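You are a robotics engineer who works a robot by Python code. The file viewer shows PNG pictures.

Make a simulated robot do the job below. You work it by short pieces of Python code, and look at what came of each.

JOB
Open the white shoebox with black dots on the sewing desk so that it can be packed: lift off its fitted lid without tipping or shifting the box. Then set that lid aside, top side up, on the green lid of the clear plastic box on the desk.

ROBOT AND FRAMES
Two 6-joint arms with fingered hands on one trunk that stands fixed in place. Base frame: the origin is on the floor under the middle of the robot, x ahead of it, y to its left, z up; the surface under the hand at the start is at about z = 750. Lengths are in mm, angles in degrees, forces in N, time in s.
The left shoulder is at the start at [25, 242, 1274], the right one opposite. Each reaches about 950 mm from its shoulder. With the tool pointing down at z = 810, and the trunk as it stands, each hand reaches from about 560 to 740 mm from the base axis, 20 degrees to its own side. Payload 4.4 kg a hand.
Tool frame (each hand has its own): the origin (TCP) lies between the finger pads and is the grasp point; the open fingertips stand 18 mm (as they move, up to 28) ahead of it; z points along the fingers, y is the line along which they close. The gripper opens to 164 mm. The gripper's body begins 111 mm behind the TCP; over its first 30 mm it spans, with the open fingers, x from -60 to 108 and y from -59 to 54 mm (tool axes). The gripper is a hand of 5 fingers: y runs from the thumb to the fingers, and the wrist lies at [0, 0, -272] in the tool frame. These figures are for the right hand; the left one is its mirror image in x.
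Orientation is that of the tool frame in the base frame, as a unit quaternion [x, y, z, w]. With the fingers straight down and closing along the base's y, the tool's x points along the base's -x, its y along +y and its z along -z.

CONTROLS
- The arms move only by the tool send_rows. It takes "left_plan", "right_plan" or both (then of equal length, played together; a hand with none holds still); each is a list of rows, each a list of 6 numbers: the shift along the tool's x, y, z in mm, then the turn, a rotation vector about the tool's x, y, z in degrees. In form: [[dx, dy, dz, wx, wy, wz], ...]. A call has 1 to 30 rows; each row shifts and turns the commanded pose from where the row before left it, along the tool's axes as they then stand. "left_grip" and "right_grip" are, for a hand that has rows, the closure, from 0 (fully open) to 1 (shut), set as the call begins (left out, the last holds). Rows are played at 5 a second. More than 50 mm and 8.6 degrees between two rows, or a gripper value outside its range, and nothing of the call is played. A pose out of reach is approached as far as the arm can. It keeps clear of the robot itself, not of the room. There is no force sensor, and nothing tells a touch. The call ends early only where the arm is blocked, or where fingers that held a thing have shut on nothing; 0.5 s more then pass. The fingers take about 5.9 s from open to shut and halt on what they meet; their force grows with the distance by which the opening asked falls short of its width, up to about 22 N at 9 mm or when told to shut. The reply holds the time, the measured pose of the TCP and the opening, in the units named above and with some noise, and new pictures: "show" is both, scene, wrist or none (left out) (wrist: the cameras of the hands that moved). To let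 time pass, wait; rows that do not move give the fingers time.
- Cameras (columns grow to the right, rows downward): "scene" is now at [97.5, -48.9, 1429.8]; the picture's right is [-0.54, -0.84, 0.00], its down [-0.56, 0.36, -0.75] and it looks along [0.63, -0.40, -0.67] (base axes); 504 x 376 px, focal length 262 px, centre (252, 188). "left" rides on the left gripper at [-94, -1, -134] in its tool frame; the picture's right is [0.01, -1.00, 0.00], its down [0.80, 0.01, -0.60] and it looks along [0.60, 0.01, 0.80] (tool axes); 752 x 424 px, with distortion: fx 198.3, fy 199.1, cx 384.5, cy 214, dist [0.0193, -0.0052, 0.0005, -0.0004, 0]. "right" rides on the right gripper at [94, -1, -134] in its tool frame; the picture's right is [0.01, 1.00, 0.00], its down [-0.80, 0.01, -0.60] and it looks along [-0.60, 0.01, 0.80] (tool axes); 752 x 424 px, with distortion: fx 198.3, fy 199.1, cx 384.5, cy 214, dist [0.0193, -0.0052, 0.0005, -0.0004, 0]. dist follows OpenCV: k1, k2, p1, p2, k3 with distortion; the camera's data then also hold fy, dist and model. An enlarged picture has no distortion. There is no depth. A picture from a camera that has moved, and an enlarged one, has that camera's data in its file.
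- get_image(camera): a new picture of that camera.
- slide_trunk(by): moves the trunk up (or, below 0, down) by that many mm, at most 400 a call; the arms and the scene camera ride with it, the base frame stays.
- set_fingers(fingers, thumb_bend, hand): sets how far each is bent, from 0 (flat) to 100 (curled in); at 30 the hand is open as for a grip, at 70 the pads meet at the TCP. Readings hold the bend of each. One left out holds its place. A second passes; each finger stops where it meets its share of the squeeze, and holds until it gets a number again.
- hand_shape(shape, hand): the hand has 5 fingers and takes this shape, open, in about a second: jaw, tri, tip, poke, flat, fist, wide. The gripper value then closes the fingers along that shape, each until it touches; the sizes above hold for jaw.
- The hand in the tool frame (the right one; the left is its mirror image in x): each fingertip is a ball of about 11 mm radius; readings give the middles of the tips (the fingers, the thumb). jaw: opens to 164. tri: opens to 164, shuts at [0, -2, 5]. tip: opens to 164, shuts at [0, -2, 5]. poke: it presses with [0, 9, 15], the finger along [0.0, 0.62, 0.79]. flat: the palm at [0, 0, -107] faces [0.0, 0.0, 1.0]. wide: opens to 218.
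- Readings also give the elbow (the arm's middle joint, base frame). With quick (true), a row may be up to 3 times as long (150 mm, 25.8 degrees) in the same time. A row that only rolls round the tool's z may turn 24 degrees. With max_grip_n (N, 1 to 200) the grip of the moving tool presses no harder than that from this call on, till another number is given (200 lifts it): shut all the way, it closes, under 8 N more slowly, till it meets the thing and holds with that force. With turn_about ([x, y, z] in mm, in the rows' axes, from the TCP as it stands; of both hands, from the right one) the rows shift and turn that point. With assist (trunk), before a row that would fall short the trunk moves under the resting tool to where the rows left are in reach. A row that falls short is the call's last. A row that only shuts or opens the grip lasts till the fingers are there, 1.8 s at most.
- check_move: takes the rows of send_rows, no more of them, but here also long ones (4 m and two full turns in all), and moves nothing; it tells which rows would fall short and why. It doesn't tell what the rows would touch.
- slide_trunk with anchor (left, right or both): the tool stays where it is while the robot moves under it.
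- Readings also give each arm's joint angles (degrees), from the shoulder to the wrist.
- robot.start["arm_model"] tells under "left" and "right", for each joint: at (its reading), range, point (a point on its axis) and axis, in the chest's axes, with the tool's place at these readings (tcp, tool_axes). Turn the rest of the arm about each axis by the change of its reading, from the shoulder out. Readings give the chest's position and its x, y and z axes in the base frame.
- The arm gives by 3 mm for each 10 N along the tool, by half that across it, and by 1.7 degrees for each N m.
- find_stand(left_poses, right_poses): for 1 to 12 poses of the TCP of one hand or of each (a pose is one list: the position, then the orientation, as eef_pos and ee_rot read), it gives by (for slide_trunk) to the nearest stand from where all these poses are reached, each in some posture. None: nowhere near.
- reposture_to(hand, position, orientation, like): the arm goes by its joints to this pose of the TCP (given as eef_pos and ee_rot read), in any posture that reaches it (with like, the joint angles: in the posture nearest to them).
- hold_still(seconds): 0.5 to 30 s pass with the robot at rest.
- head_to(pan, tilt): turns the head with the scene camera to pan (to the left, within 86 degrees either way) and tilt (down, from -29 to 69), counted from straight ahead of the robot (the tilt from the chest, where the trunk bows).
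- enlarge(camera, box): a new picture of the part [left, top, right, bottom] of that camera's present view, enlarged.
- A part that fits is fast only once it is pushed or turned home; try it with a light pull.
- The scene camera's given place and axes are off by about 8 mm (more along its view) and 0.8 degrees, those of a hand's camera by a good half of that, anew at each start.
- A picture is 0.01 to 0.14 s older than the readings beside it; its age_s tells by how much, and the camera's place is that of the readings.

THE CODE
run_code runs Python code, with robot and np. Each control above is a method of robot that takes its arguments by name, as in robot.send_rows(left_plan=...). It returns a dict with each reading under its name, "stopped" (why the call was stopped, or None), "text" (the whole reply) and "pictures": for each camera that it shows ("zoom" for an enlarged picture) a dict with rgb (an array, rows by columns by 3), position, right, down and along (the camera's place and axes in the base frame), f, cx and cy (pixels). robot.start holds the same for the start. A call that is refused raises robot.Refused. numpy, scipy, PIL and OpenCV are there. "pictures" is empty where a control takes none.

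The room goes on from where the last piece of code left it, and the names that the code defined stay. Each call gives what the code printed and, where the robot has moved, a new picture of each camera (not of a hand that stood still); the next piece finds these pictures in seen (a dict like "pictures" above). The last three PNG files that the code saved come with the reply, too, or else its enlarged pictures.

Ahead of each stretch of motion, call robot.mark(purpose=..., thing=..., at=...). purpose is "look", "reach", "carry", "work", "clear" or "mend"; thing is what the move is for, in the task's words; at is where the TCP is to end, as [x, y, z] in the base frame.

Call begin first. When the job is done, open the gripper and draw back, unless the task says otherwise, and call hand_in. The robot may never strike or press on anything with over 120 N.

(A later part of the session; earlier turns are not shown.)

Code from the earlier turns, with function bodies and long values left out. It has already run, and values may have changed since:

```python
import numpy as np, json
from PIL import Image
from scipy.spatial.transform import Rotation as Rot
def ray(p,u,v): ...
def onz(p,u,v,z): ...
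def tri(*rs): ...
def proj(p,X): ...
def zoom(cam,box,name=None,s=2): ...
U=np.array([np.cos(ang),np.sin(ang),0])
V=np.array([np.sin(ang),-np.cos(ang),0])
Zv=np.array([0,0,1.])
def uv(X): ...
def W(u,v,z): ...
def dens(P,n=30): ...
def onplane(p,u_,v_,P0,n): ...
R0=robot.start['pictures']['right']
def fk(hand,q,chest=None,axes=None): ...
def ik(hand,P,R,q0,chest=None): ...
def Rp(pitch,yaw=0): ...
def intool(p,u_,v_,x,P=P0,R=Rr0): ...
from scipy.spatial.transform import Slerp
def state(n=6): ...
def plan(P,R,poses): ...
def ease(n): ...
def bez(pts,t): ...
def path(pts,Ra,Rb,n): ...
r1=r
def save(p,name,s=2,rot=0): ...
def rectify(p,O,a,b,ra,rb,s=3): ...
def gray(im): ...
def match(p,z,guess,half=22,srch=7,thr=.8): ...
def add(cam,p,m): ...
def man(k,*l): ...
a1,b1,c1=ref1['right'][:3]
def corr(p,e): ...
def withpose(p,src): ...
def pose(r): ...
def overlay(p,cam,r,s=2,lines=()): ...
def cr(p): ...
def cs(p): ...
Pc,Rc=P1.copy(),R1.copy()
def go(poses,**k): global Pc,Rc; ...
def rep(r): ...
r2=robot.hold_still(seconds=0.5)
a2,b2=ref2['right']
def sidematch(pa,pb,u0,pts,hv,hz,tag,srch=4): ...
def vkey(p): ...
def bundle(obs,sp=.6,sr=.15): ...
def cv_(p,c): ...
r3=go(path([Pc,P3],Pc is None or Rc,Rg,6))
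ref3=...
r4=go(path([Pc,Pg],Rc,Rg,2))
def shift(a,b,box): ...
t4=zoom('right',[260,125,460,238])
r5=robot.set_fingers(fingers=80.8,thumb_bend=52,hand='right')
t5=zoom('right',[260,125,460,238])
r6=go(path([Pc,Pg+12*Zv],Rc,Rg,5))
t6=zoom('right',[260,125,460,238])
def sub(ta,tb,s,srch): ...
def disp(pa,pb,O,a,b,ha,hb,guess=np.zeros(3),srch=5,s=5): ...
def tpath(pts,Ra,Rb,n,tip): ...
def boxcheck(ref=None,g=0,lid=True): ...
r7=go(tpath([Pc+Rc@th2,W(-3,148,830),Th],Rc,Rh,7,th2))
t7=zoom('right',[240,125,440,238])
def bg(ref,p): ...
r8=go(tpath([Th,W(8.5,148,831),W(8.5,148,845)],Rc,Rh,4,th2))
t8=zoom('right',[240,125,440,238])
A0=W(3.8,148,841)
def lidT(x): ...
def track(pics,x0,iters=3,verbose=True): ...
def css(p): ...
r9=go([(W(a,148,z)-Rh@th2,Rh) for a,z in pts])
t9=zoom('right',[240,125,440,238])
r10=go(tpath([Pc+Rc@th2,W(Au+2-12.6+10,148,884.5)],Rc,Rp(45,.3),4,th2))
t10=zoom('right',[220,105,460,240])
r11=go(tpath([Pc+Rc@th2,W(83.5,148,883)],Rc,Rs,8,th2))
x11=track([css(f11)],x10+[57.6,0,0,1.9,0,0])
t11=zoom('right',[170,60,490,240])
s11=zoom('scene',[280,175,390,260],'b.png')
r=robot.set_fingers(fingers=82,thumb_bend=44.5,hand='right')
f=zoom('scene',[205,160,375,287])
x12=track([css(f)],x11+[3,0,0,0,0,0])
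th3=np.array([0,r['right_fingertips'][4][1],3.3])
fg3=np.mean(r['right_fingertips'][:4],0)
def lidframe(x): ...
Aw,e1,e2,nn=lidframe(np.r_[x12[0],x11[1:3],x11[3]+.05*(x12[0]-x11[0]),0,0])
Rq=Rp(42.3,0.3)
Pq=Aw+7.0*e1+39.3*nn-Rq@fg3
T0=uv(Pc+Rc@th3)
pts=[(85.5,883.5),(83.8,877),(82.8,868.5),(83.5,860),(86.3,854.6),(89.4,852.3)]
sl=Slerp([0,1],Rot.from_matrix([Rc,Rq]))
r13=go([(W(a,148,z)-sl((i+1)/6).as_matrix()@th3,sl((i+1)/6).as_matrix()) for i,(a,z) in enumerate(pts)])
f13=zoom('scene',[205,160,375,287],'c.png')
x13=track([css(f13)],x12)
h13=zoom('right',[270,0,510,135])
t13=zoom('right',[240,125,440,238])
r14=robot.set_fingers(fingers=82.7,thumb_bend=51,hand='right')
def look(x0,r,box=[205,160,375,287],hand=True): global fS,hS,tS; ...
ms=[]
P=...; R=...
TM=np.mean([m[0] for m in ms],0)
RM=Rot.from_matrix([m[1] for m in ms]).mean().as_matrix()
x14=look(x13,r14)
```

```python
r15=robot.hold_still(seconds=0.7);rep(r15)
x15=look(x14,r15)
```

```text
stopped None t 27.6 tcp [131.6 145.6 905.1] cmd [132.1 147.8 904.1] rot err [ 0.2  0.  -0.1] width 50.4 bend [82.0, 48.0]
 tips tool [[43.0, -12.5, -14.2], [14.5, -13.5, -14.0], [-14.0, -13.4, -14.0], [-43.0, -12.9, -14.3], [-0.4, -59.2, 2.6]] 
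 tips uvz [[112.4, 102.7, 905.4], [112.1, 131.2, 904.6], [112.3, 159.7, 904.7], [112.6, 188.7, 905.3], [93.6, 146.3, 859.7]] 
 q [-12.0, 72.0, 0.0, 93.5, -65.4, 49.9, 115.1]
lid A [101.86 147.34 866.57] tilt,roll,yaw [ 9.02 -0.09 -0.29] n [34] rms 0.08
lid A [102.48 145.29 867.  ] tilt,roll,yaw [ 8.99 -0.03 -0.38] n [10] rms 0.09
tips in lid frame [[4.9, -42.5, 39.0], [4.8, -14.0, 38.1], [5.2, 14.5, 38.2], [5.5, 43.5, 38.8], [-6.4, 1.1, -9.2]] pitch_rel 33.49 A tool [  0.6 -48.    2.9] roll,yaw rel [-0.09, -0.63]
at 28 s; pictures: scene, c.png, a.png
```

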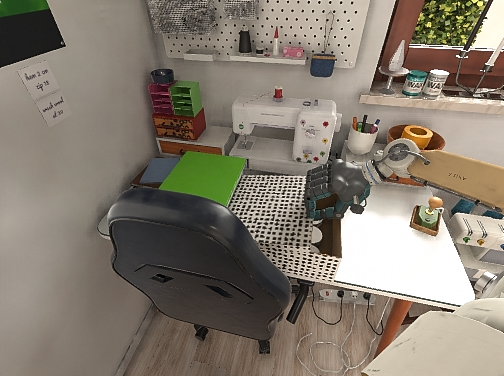

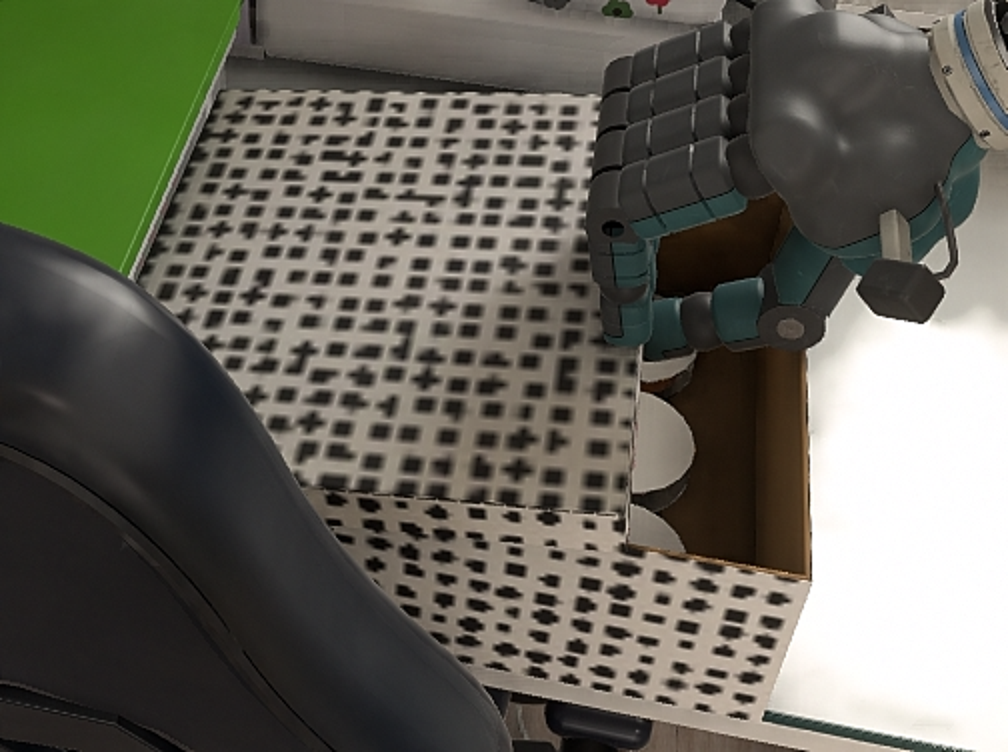

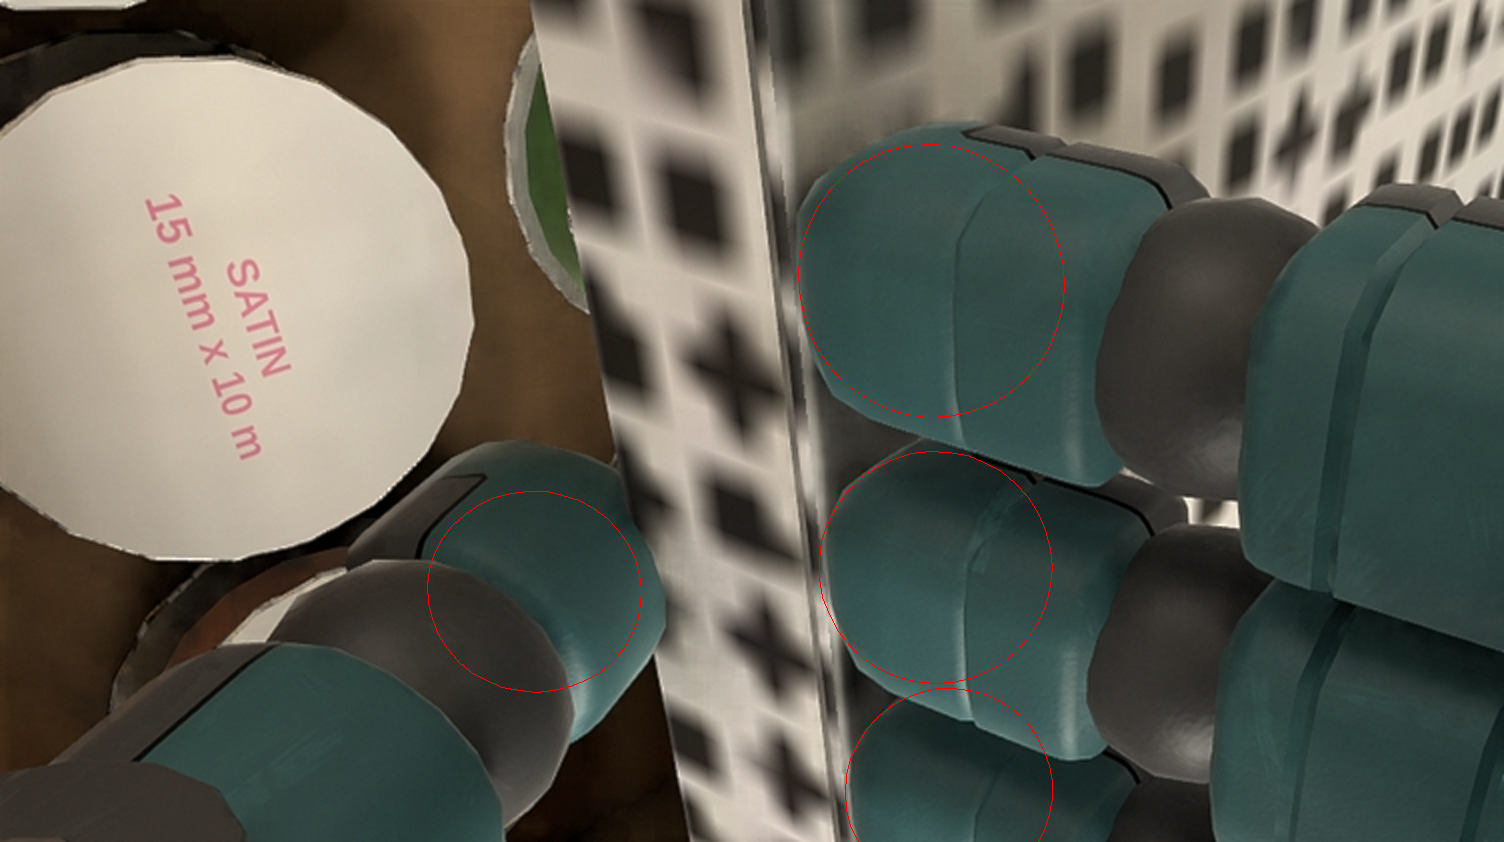

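```python
At=np.array([0,-48,3.])
Acmd=Pc+Rc@At;print(uv(Acmd))
robot.mark(purpose='work',thing='lid of the white shoebox with black dots',at=W(120,148,950).round(1).tolist())
r16=go(tpath([Acmd,Acmd-4*U],Rc,Rp(39.6,.3),4,At))
x16=look(x15+[-4,0,0,-1.2,0,0],r16)
```

```text
[102.  147.9 866.6]
stopped None t 28.8 tcp [125.5 147.  904.8] cmd [126.2 147.8 905.5] rot err [0.4 0.1 0.2] width 49.9 bend [82.0, 48.0]
 tips tool [[42.9, -14.1, -14.2], [14.1, -14.3, -14.2], [-13.4, -14.7, -14.2], [-42.4, -13.5, -12.7], [-0.4, -59.2, 2.6]] 
 tips uvz [[105.4, 104.2, 903.3], [105.4, 133.0, 903.0], [105.3, 160.5, 902.6], [107.3, 189.5, 902.5], [89.5, 147.5, 857.8]] 
 q [-13.5, 72.2, 0.0, 92.1, -59.8, 49.0, 109.7]
lid A [ 97.67 147.13 866.12] tilt,roll,yaw [ 8.48  0.11 -0.52] n [35] rms 0.08
lid A [ 96.96 146.09 866.86] tilt,roll,yaw [ 8.5   0.14 -0.57] n [10] rms 0.07
tips in lid frame [[3.2, -42.3, 37.2], [3.5, -13.5, 37.1], [3.8, 14.0, 36.8], [6.2, 43.0, 37.1], [-5.2, 1.3, -10.0]] pitch_rel 31.35 A tool [  0.8 -47.9   1.9] roll,yaw rel [-0.1, -0.95]
at 29 s; pictures: scene, right, c.png, a.png
```

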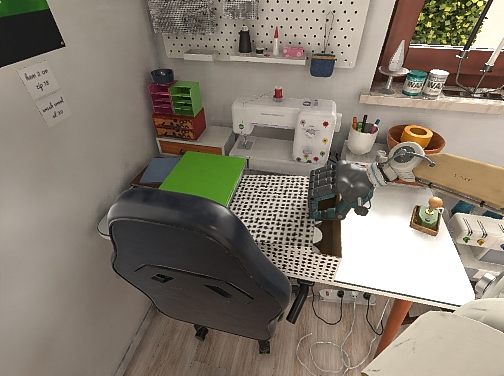

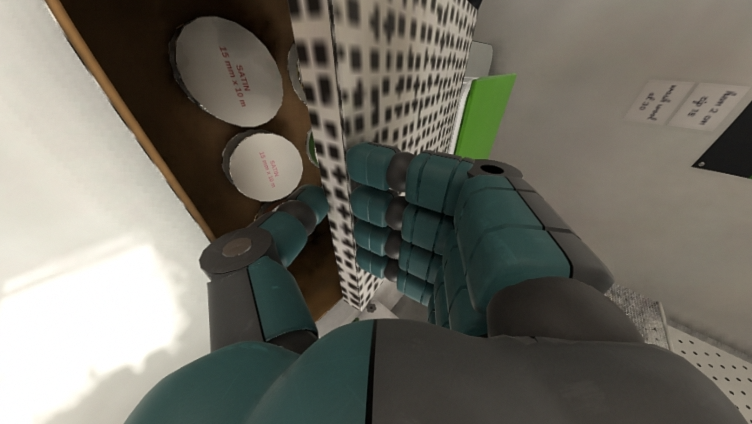

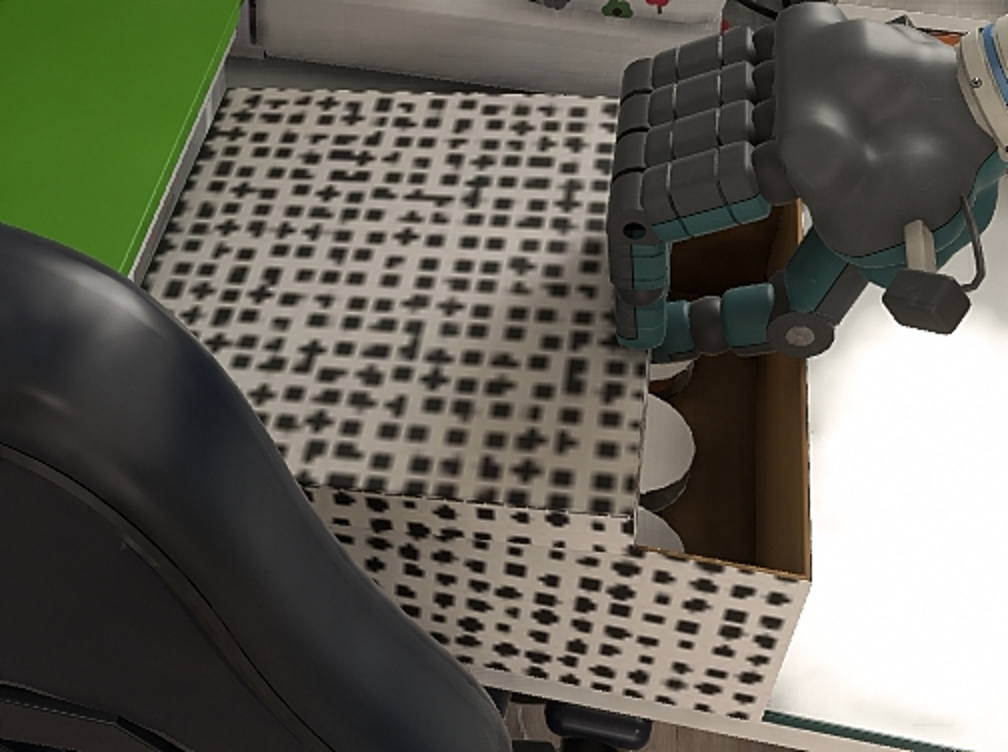

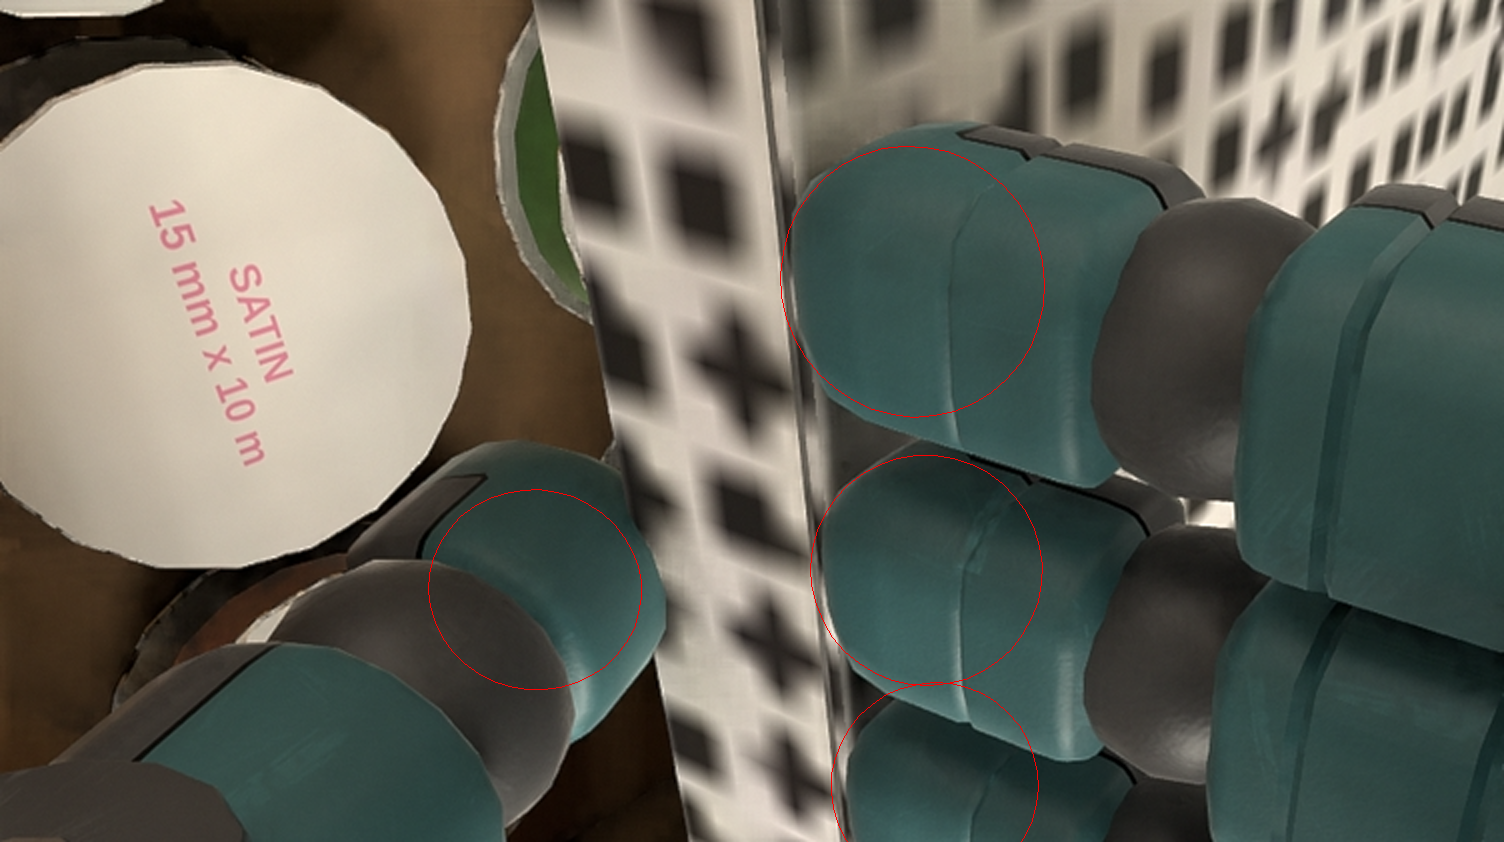

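```python
Acmd=Pc+Rc@At
r17=go(tpath([Acmd,Acmd+5*Zv],Rc,Rc,3,At))
x17=look(x16+[0,0,5,.6,0,0],r17)
print('supported tilt',np.degrees(np.arcsin((25.06+841+x17[2]-864.8)/(272.2-3.8-x17[0]))))
```

```text
stopped None t 29.9 tcp [125.2 147.4 910.7] cmd [126.2 147.8 910.5] rot err [0.4 0.1 0.2] width 49.9 bend [82.0, 48.0]
 tips tool [[43.5, -13.9, -15.6], [13.4, -13.8, -15.3], [-13.3, -13.8, -15.5], [-43.2, -14.0, -15.3], [-0.4, -59.2, 2.6]] 
 tips uvz [[104.1, 104.0, 910.2], [104.5, 134.1, 910.0], [104.5, 160.8, 910.0], [104.7, 190.7, 909.6], [89.2, 147.8, 863.7]] 
 q [-13.7, 73.3, 0.0, 92.5, -58.9, 48.7, 109.9]
lid A [ 97.49 147.57 872.04] tilt,roll,yaw [ 9.65  0.13 -0.59] n [36] rms 0.08
lid A [ 96.54 146.18 873.13] tilt,roll,yaw [ 9.69  0.16 -0.53] n [10] rms 0.05
tips in lid frame [[1.7, -42.8, 37.8], [2.5, -12.7, 37.8], [2.8, 14.0, 38.0], [3.4, 43.9, 37.8], [-4.6, 1.3, -10.4]] pitch_rel 30.23 A tool [  0.8 -47.9   1.4] roll,yaw rel [-0.1, -1.03]
supported tilt 10.655223255598926
at 30 s; pictures: scene, right, c.png, a.png
```

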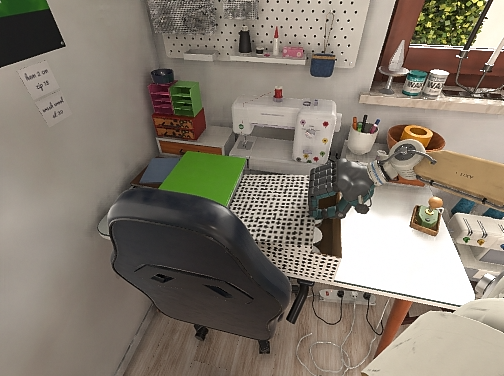

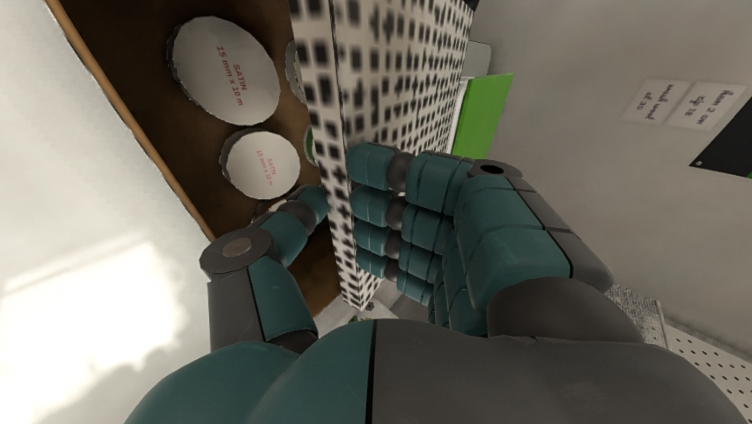

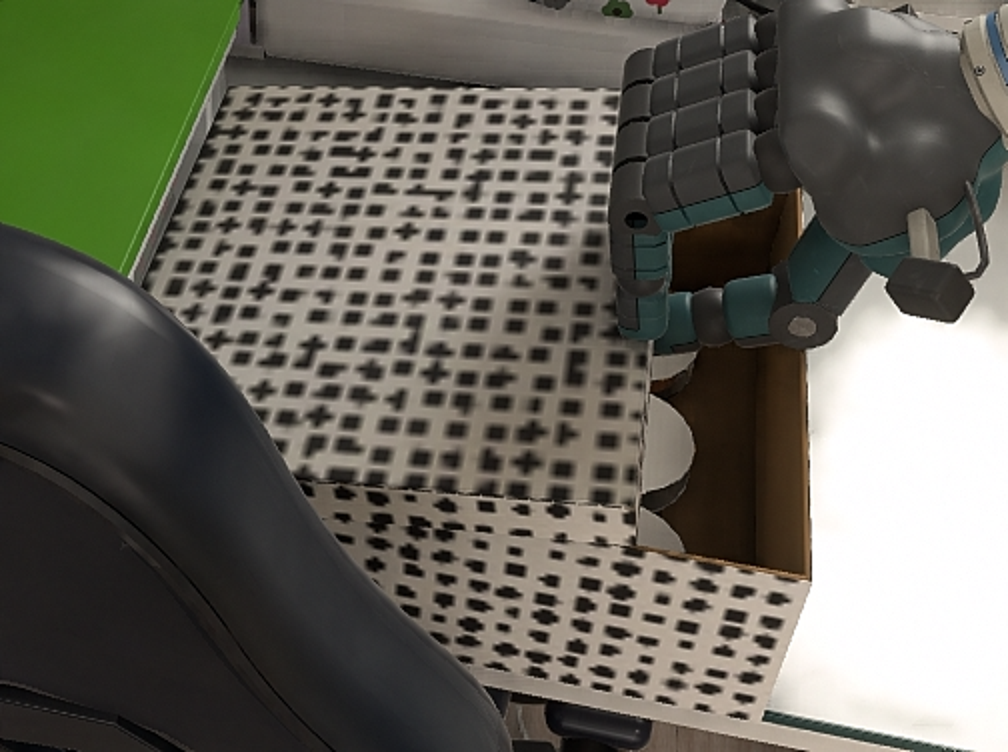

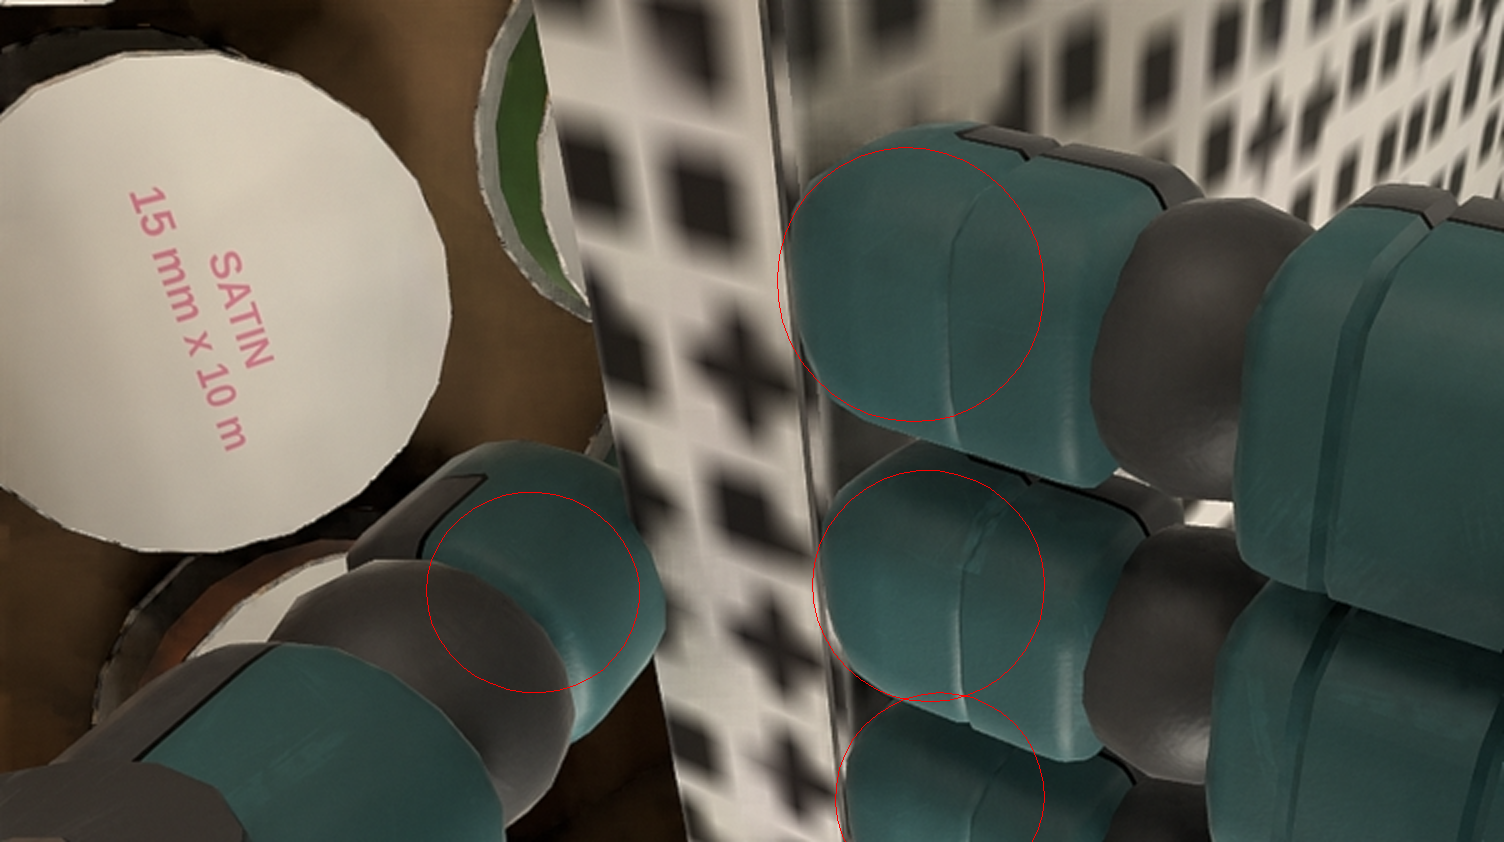

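```python
r18=robot.hold_still(seconds=0.5);rep(r18)
x18=look(x17,r18)
print('supported tilt',np.degrees(np.arcsin((25.06+841+x18[2]-864.8)/(272.2-3.8-x18[0]))))
```

```text
stopped None t 30.4 tcp [125.  147.  910.5] cmd [126.2 147.8 910.5] rot err [0.4 0.2 0.2] width 49.9 bend [82.0, 48.0]
 tips tool [[43.5, -13.9, -15.6], [13.4, -13.8, -15.3], [-13.3, -13.8, -15.5], [-43.2, -14.0, -15.3], [-0.4, -59.2, 2.6]] 
 tips uvz [[103.9, 103.6, 910.1], [104.4, 133.7, 909.8], [104.4, 160.4, 909.8], [104.6, 190.3, 909.4], [89.0, 147.3, 863.5]] 
 q [-13.8, 73.3, 0.0, 92.6, -58.8, 48.7, 109.9]
lid A [ 97.31 147.18 871.79] tilt,roll,yaw [ 9.64  0.12 -0.58] n [36] rms 0.08
lid A [ 96.45 145.78 872.95] tilt,roll,yaw [ 9.67  0.15 -0.53] n [10] rms 0.05
tips in lid frame [[1.7, -42.8, 37.9], [2.5, -12.7, 37.8], [2.8, 14.0, 38.0], [3.4, 43.9, 37.8], [-4.6, 1.3, -10.4]] pitch_rel 30.23 A tool [  0.8 -47.9   1.4] roll,yaw rel [-0.1, -1.02]
supported tilt 10.560015310355151
at 30 s; pictures: scene, c.png, a.png
```

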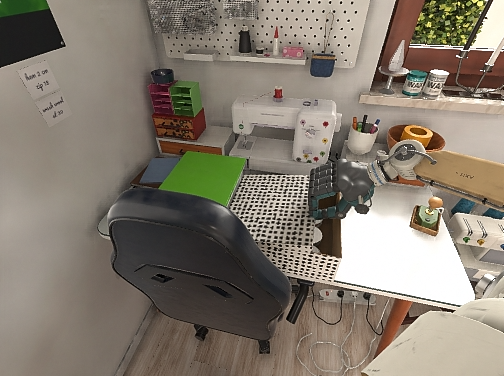

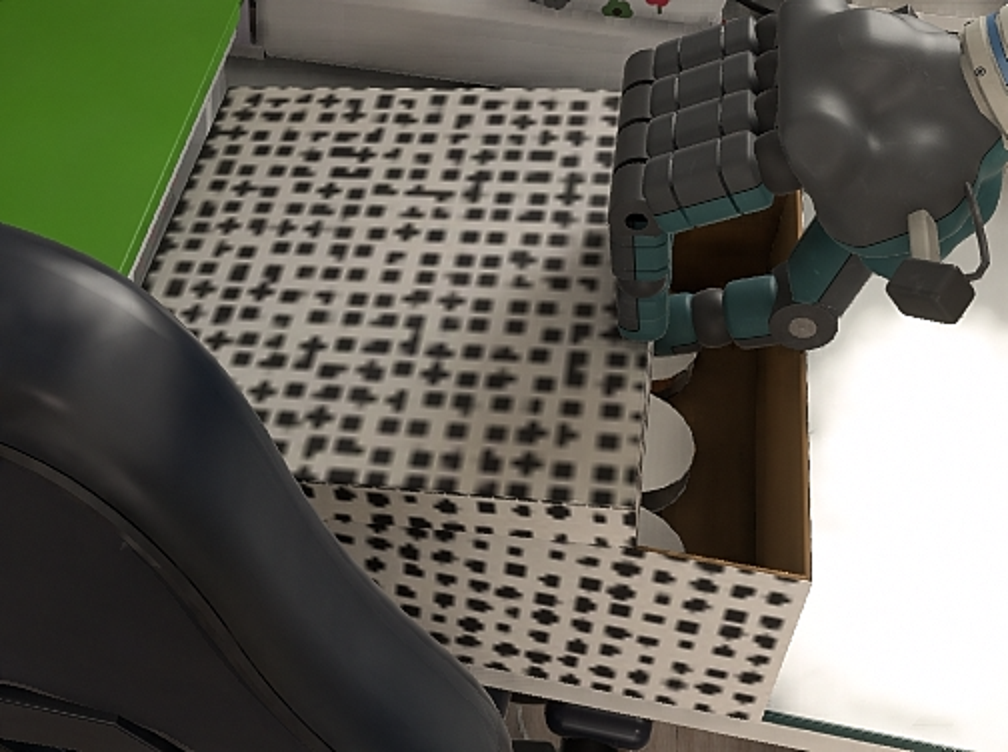

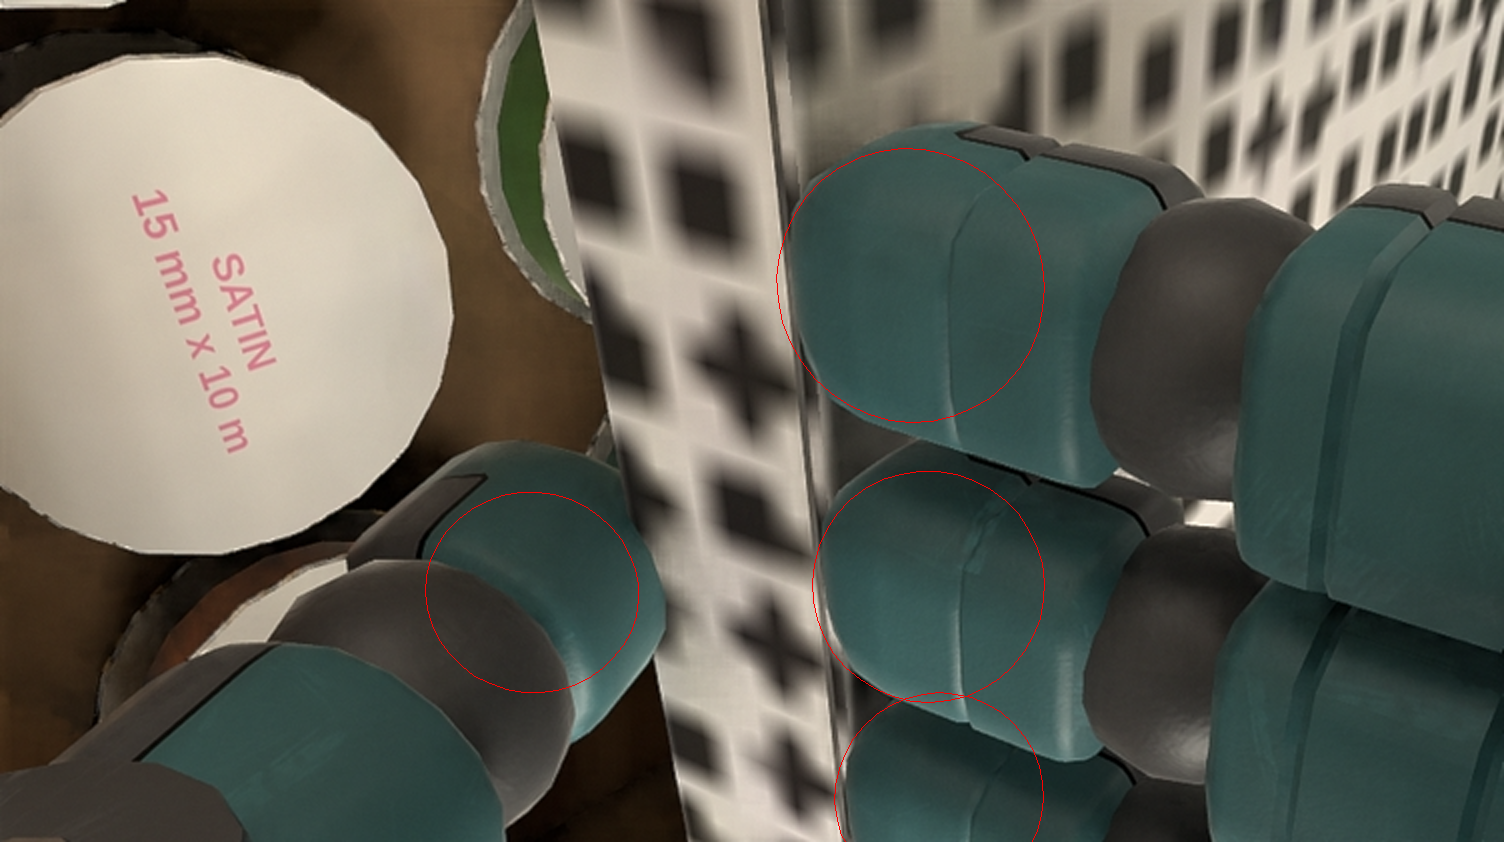

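```python
def ease(n): t=np.arange(1,n+1)/n; return t*t*(3-2*t)
Acmd=Pc+Rc@At;n=14;poses=[]
for i,t in enumerate(ease(n)):
    R=Rp(39.6-5.6*t,0.3+0.55*min(1,(i+1)/3));poses.append((Acmd+33*t*Zv-2*t*U-R@At,R))
robot.mark(purpose='carry',thing='lid of the white shoebox with black dots',at=poses[-1][0].round(1).tolist())
r19=go(poses)
x19=look(x18+[-2,0,32,-5.4,0,.5],r19,box=[195,145,375,280])
p19=boxcheck(lid=False)
```

```text
stopped None t 33.5 tcp [120.4 147.2 948.1] cmd [120.3 147.6 946. ] rot err [0.4 0.1 0.1] width 49.8 bend [82.0, 48.0]
 tips tool [[43.5, -13.9, -15.6], [13.4, -13.8, -15.3], [-13.3, -13.8, -15.5], [-43.2, -14.0, -15.3], [-0.4, -59.2, 2.6]] 
 tips uvz [[99.0, 104.0, 945.5], [99.7, 134.1, 945.4], [100.0, 160.8, 945.4], [100.5, 190.7, 945.1], [89.1, 147.9, 897.8]] 
 q [-18.1, 79.2, 0.0, 92.4, -41.7, 46.1, 98.5]
lid A [ 95.42 147.81 905.38] tilt,roll,yaw [5.03 0.06 0.12] n [38] rms 0.07
lid A [ 95.23 146.53 907.1 ] tilt,roll,yaw [5.09 0.24 0.03] n [10] rms 0.02
tips in lid frame [[1.3, -42.9, 37.8], [2.0, -12.8, 37.8], [2.3, 13.9, 37.9], [2.8, 43.8, 37.7], [-4.4, 1.2, -10.6]] pitch_rel 29.31 A tool [  0.7 -47.8   1.3] roll,yaw rel [-0.11, -0.85]
45 skirt  wall [ 1.32 -0.15  0.99]
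100 skirt  wall [ 1.26 -0.11  1.  ]
at 33 s; pictures: scene, right, c.png, a.png
```

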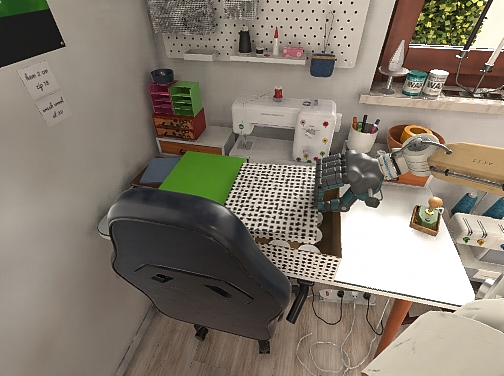

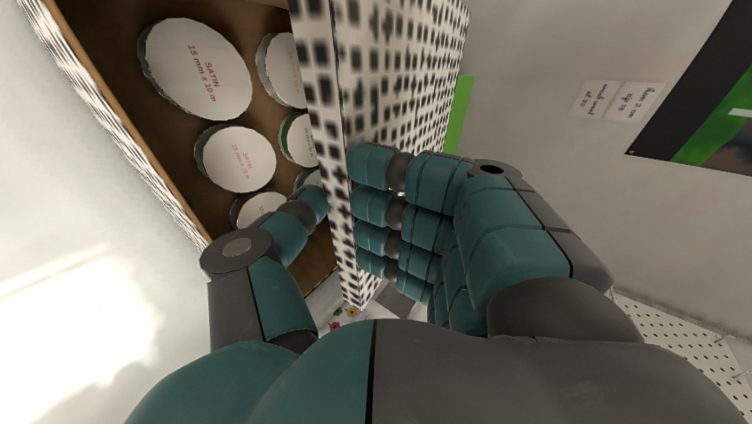

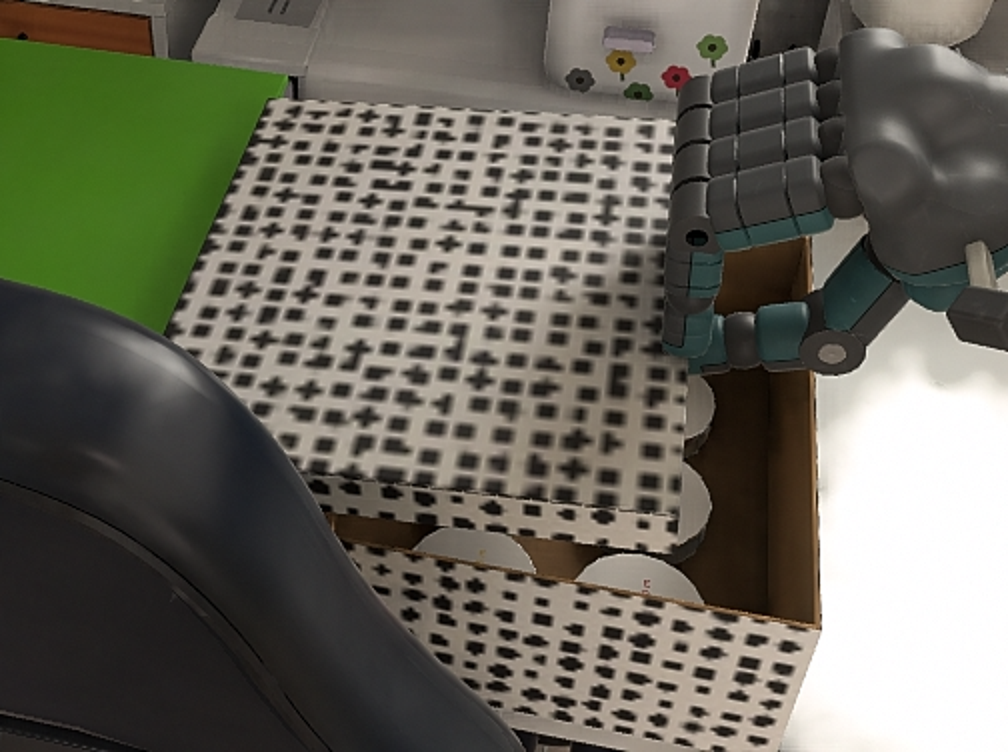

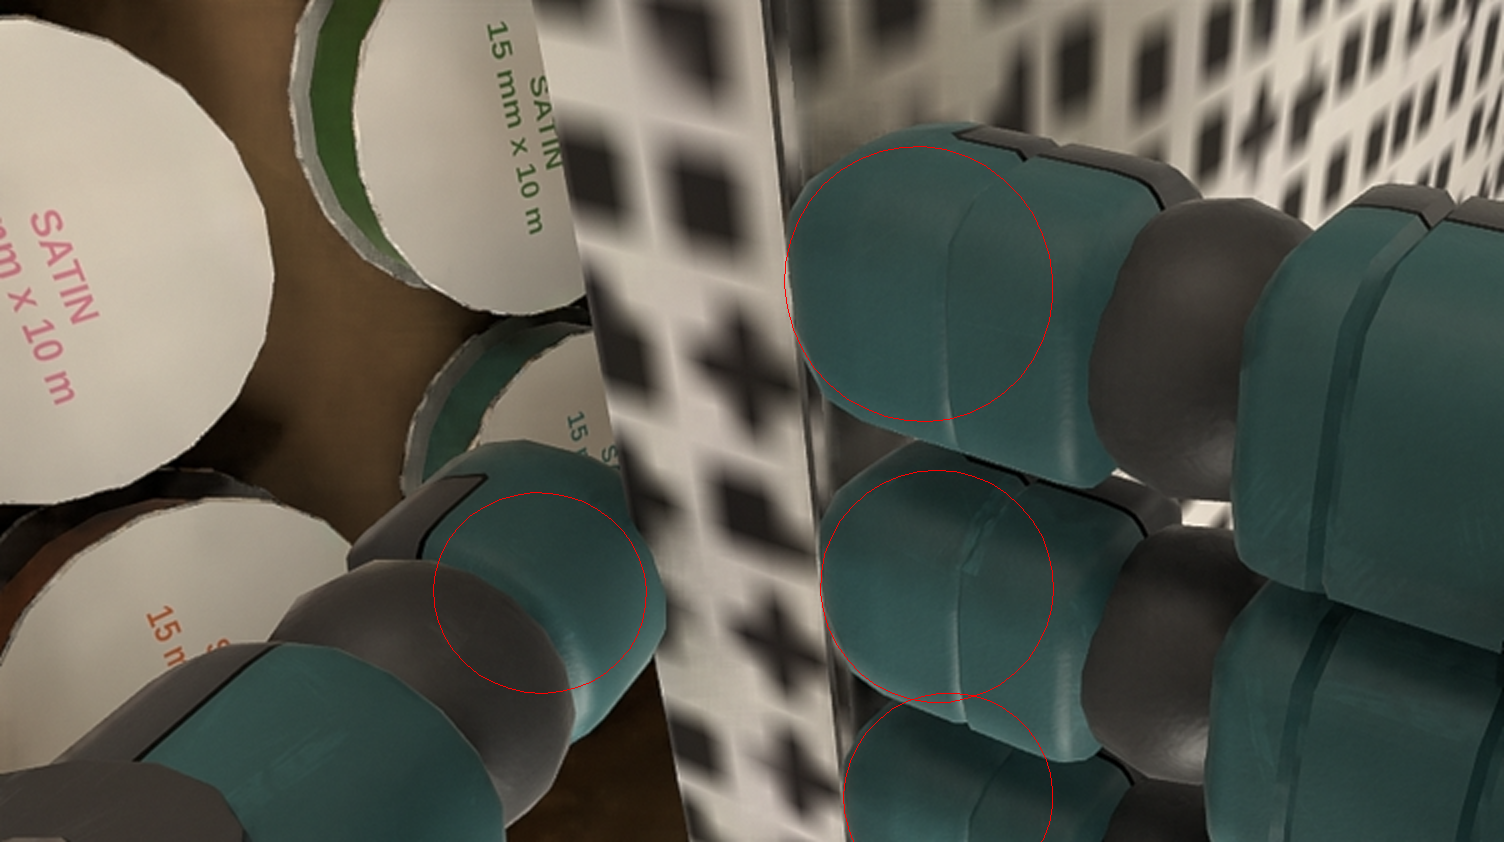

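```python
Acmd=Pc+Rc@At;a_=uv(Acmd);print(a_)
n=21;poses=[]
ss=lambda t:np.clip(t,0,1)**2*(3-2*np.clip(t,0,1))
for t in ease(n):
    R=Rp(34-1.0*ss((t-.5)/.5),0.85-10*t)
    z=a_[2]-7*ss((t-.04)/.3)-4*ss((t-.5)/.5)
    poses.append((W(a_[0]+(349-a_[0])*t,a_[1]+(198-a_[1])*t,z)-R@At,R))
ck=robot.check_move(right_plan=plan(Pc,Rc,poses))['text'];print(ck)
q=r19['right_joint angles']
for p,R in poses[::4]: q,e=ik('right',p,R,q);J_=fk('right',q)[2];print(q,uv(J_[3]),uv(J_[5]))
if 'short' not in ck:
    robot.mark(purpose='carry',thing='shoebox lid, to the green lid of the clear plastic box',at=(W(354,199,881)-Rp(31.5,-9.15)@At).round(1).tolist())
    r20=go(poses)
    x20=look([349-3.8,50,893-841,4.4,0,-10],r20,box=[135,120,315,255])
    save(zoom('right',[130,80,450,320]),'b.png')
```

```text
[ 96.  147.9 904.6]
every row is in reach
right fingertips at the last pose, as now bent (base frame): [[638.0, -316.0, 932.0], [655.0, -340.0, 932.0], [671.0, -363.0, 932.0], [688.0, -387.0, 932.0], [656.0, -357.0, 884.0]]
[-16.5  77.3   0.   91.3 -43.9  47.2  99.5] [-288.8 -101.2 1195.7] [-103.5  151.1 1098.1]
[-10.3  72.    0.   92.  -55.5  47.6 109.3] [-271.5  -96.  1162.5] [ -68.9  153.1 1096.2]
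[  0.   61.7   0.   91.6 -74.6  50.5 123.7] [-225.1  -85.9 1105.8] [  -5.3  156.8 1091.1]
[ 10.1  51.2   0.   89.1 -91.4  54.3 133.9] [-159.3  -75.7 1060.9] [  65.8  161.  1089. ]
[  17.4   43.1    0.    84.9 -102.    56.   138. ] [-100.4  -71.3 1037.6] [ 122.9  164.1 1084.3]
[  20.4   40.1    0.    82.8 -106.1   56.4  139.3] [ -75.3  -69.8 1032.2] [ 147.2  165.5 1083.5]
stopped None t 38.4 tcp [371.7 201.2 934.6] cmd [372.3 201.8 935.4] rot err [ 0.3  0.4 -0.1] width 49.8 bend [82.0, 48.0]
 tips tool [[43.5, -13.9, -15.6], [13.4, -13.8, -15.3], [-13.3, -13.8, -15.5], [-43.2, -14.0, -15.3], [-0.4, -59.2, 2.6]] 
 tips uvz [[357.9, 155.0, 931.6], [353.6, 184.8, 931.5], [349.3, 211.2, 931.5], [344.8, 240.7, 931.2], [341.6, 196.9, 883.7]] 
 q [19.8, 40.7, 0.0, 84.2, -105.9, 56.6, 140.0]
lid A [349.33 199.29 892.25] tilt,roll,yaw [ 4.19 -0.04 -9.71] n [27] rms 0.03
lid A [347.21 197.18 893.78] tilt,roll,yaw [ 4.18  0.14 -9.78] n [10] rms 0.02
tips in lid frame [[1.2, -42.9, 37.8], [2.0, -12.8, 37.8], [2.2, 13.9, 37.9], [2.7, 43.8, 37.7], [-4.3, 1.2, -10.6]] pitch_rel 29.11 A tool [  0.7 -47.9   1.2] roll,yaw rel [-0.11, -0.85]
at 38 s; pictures: scene, right, c.png, a.png, b.png
```

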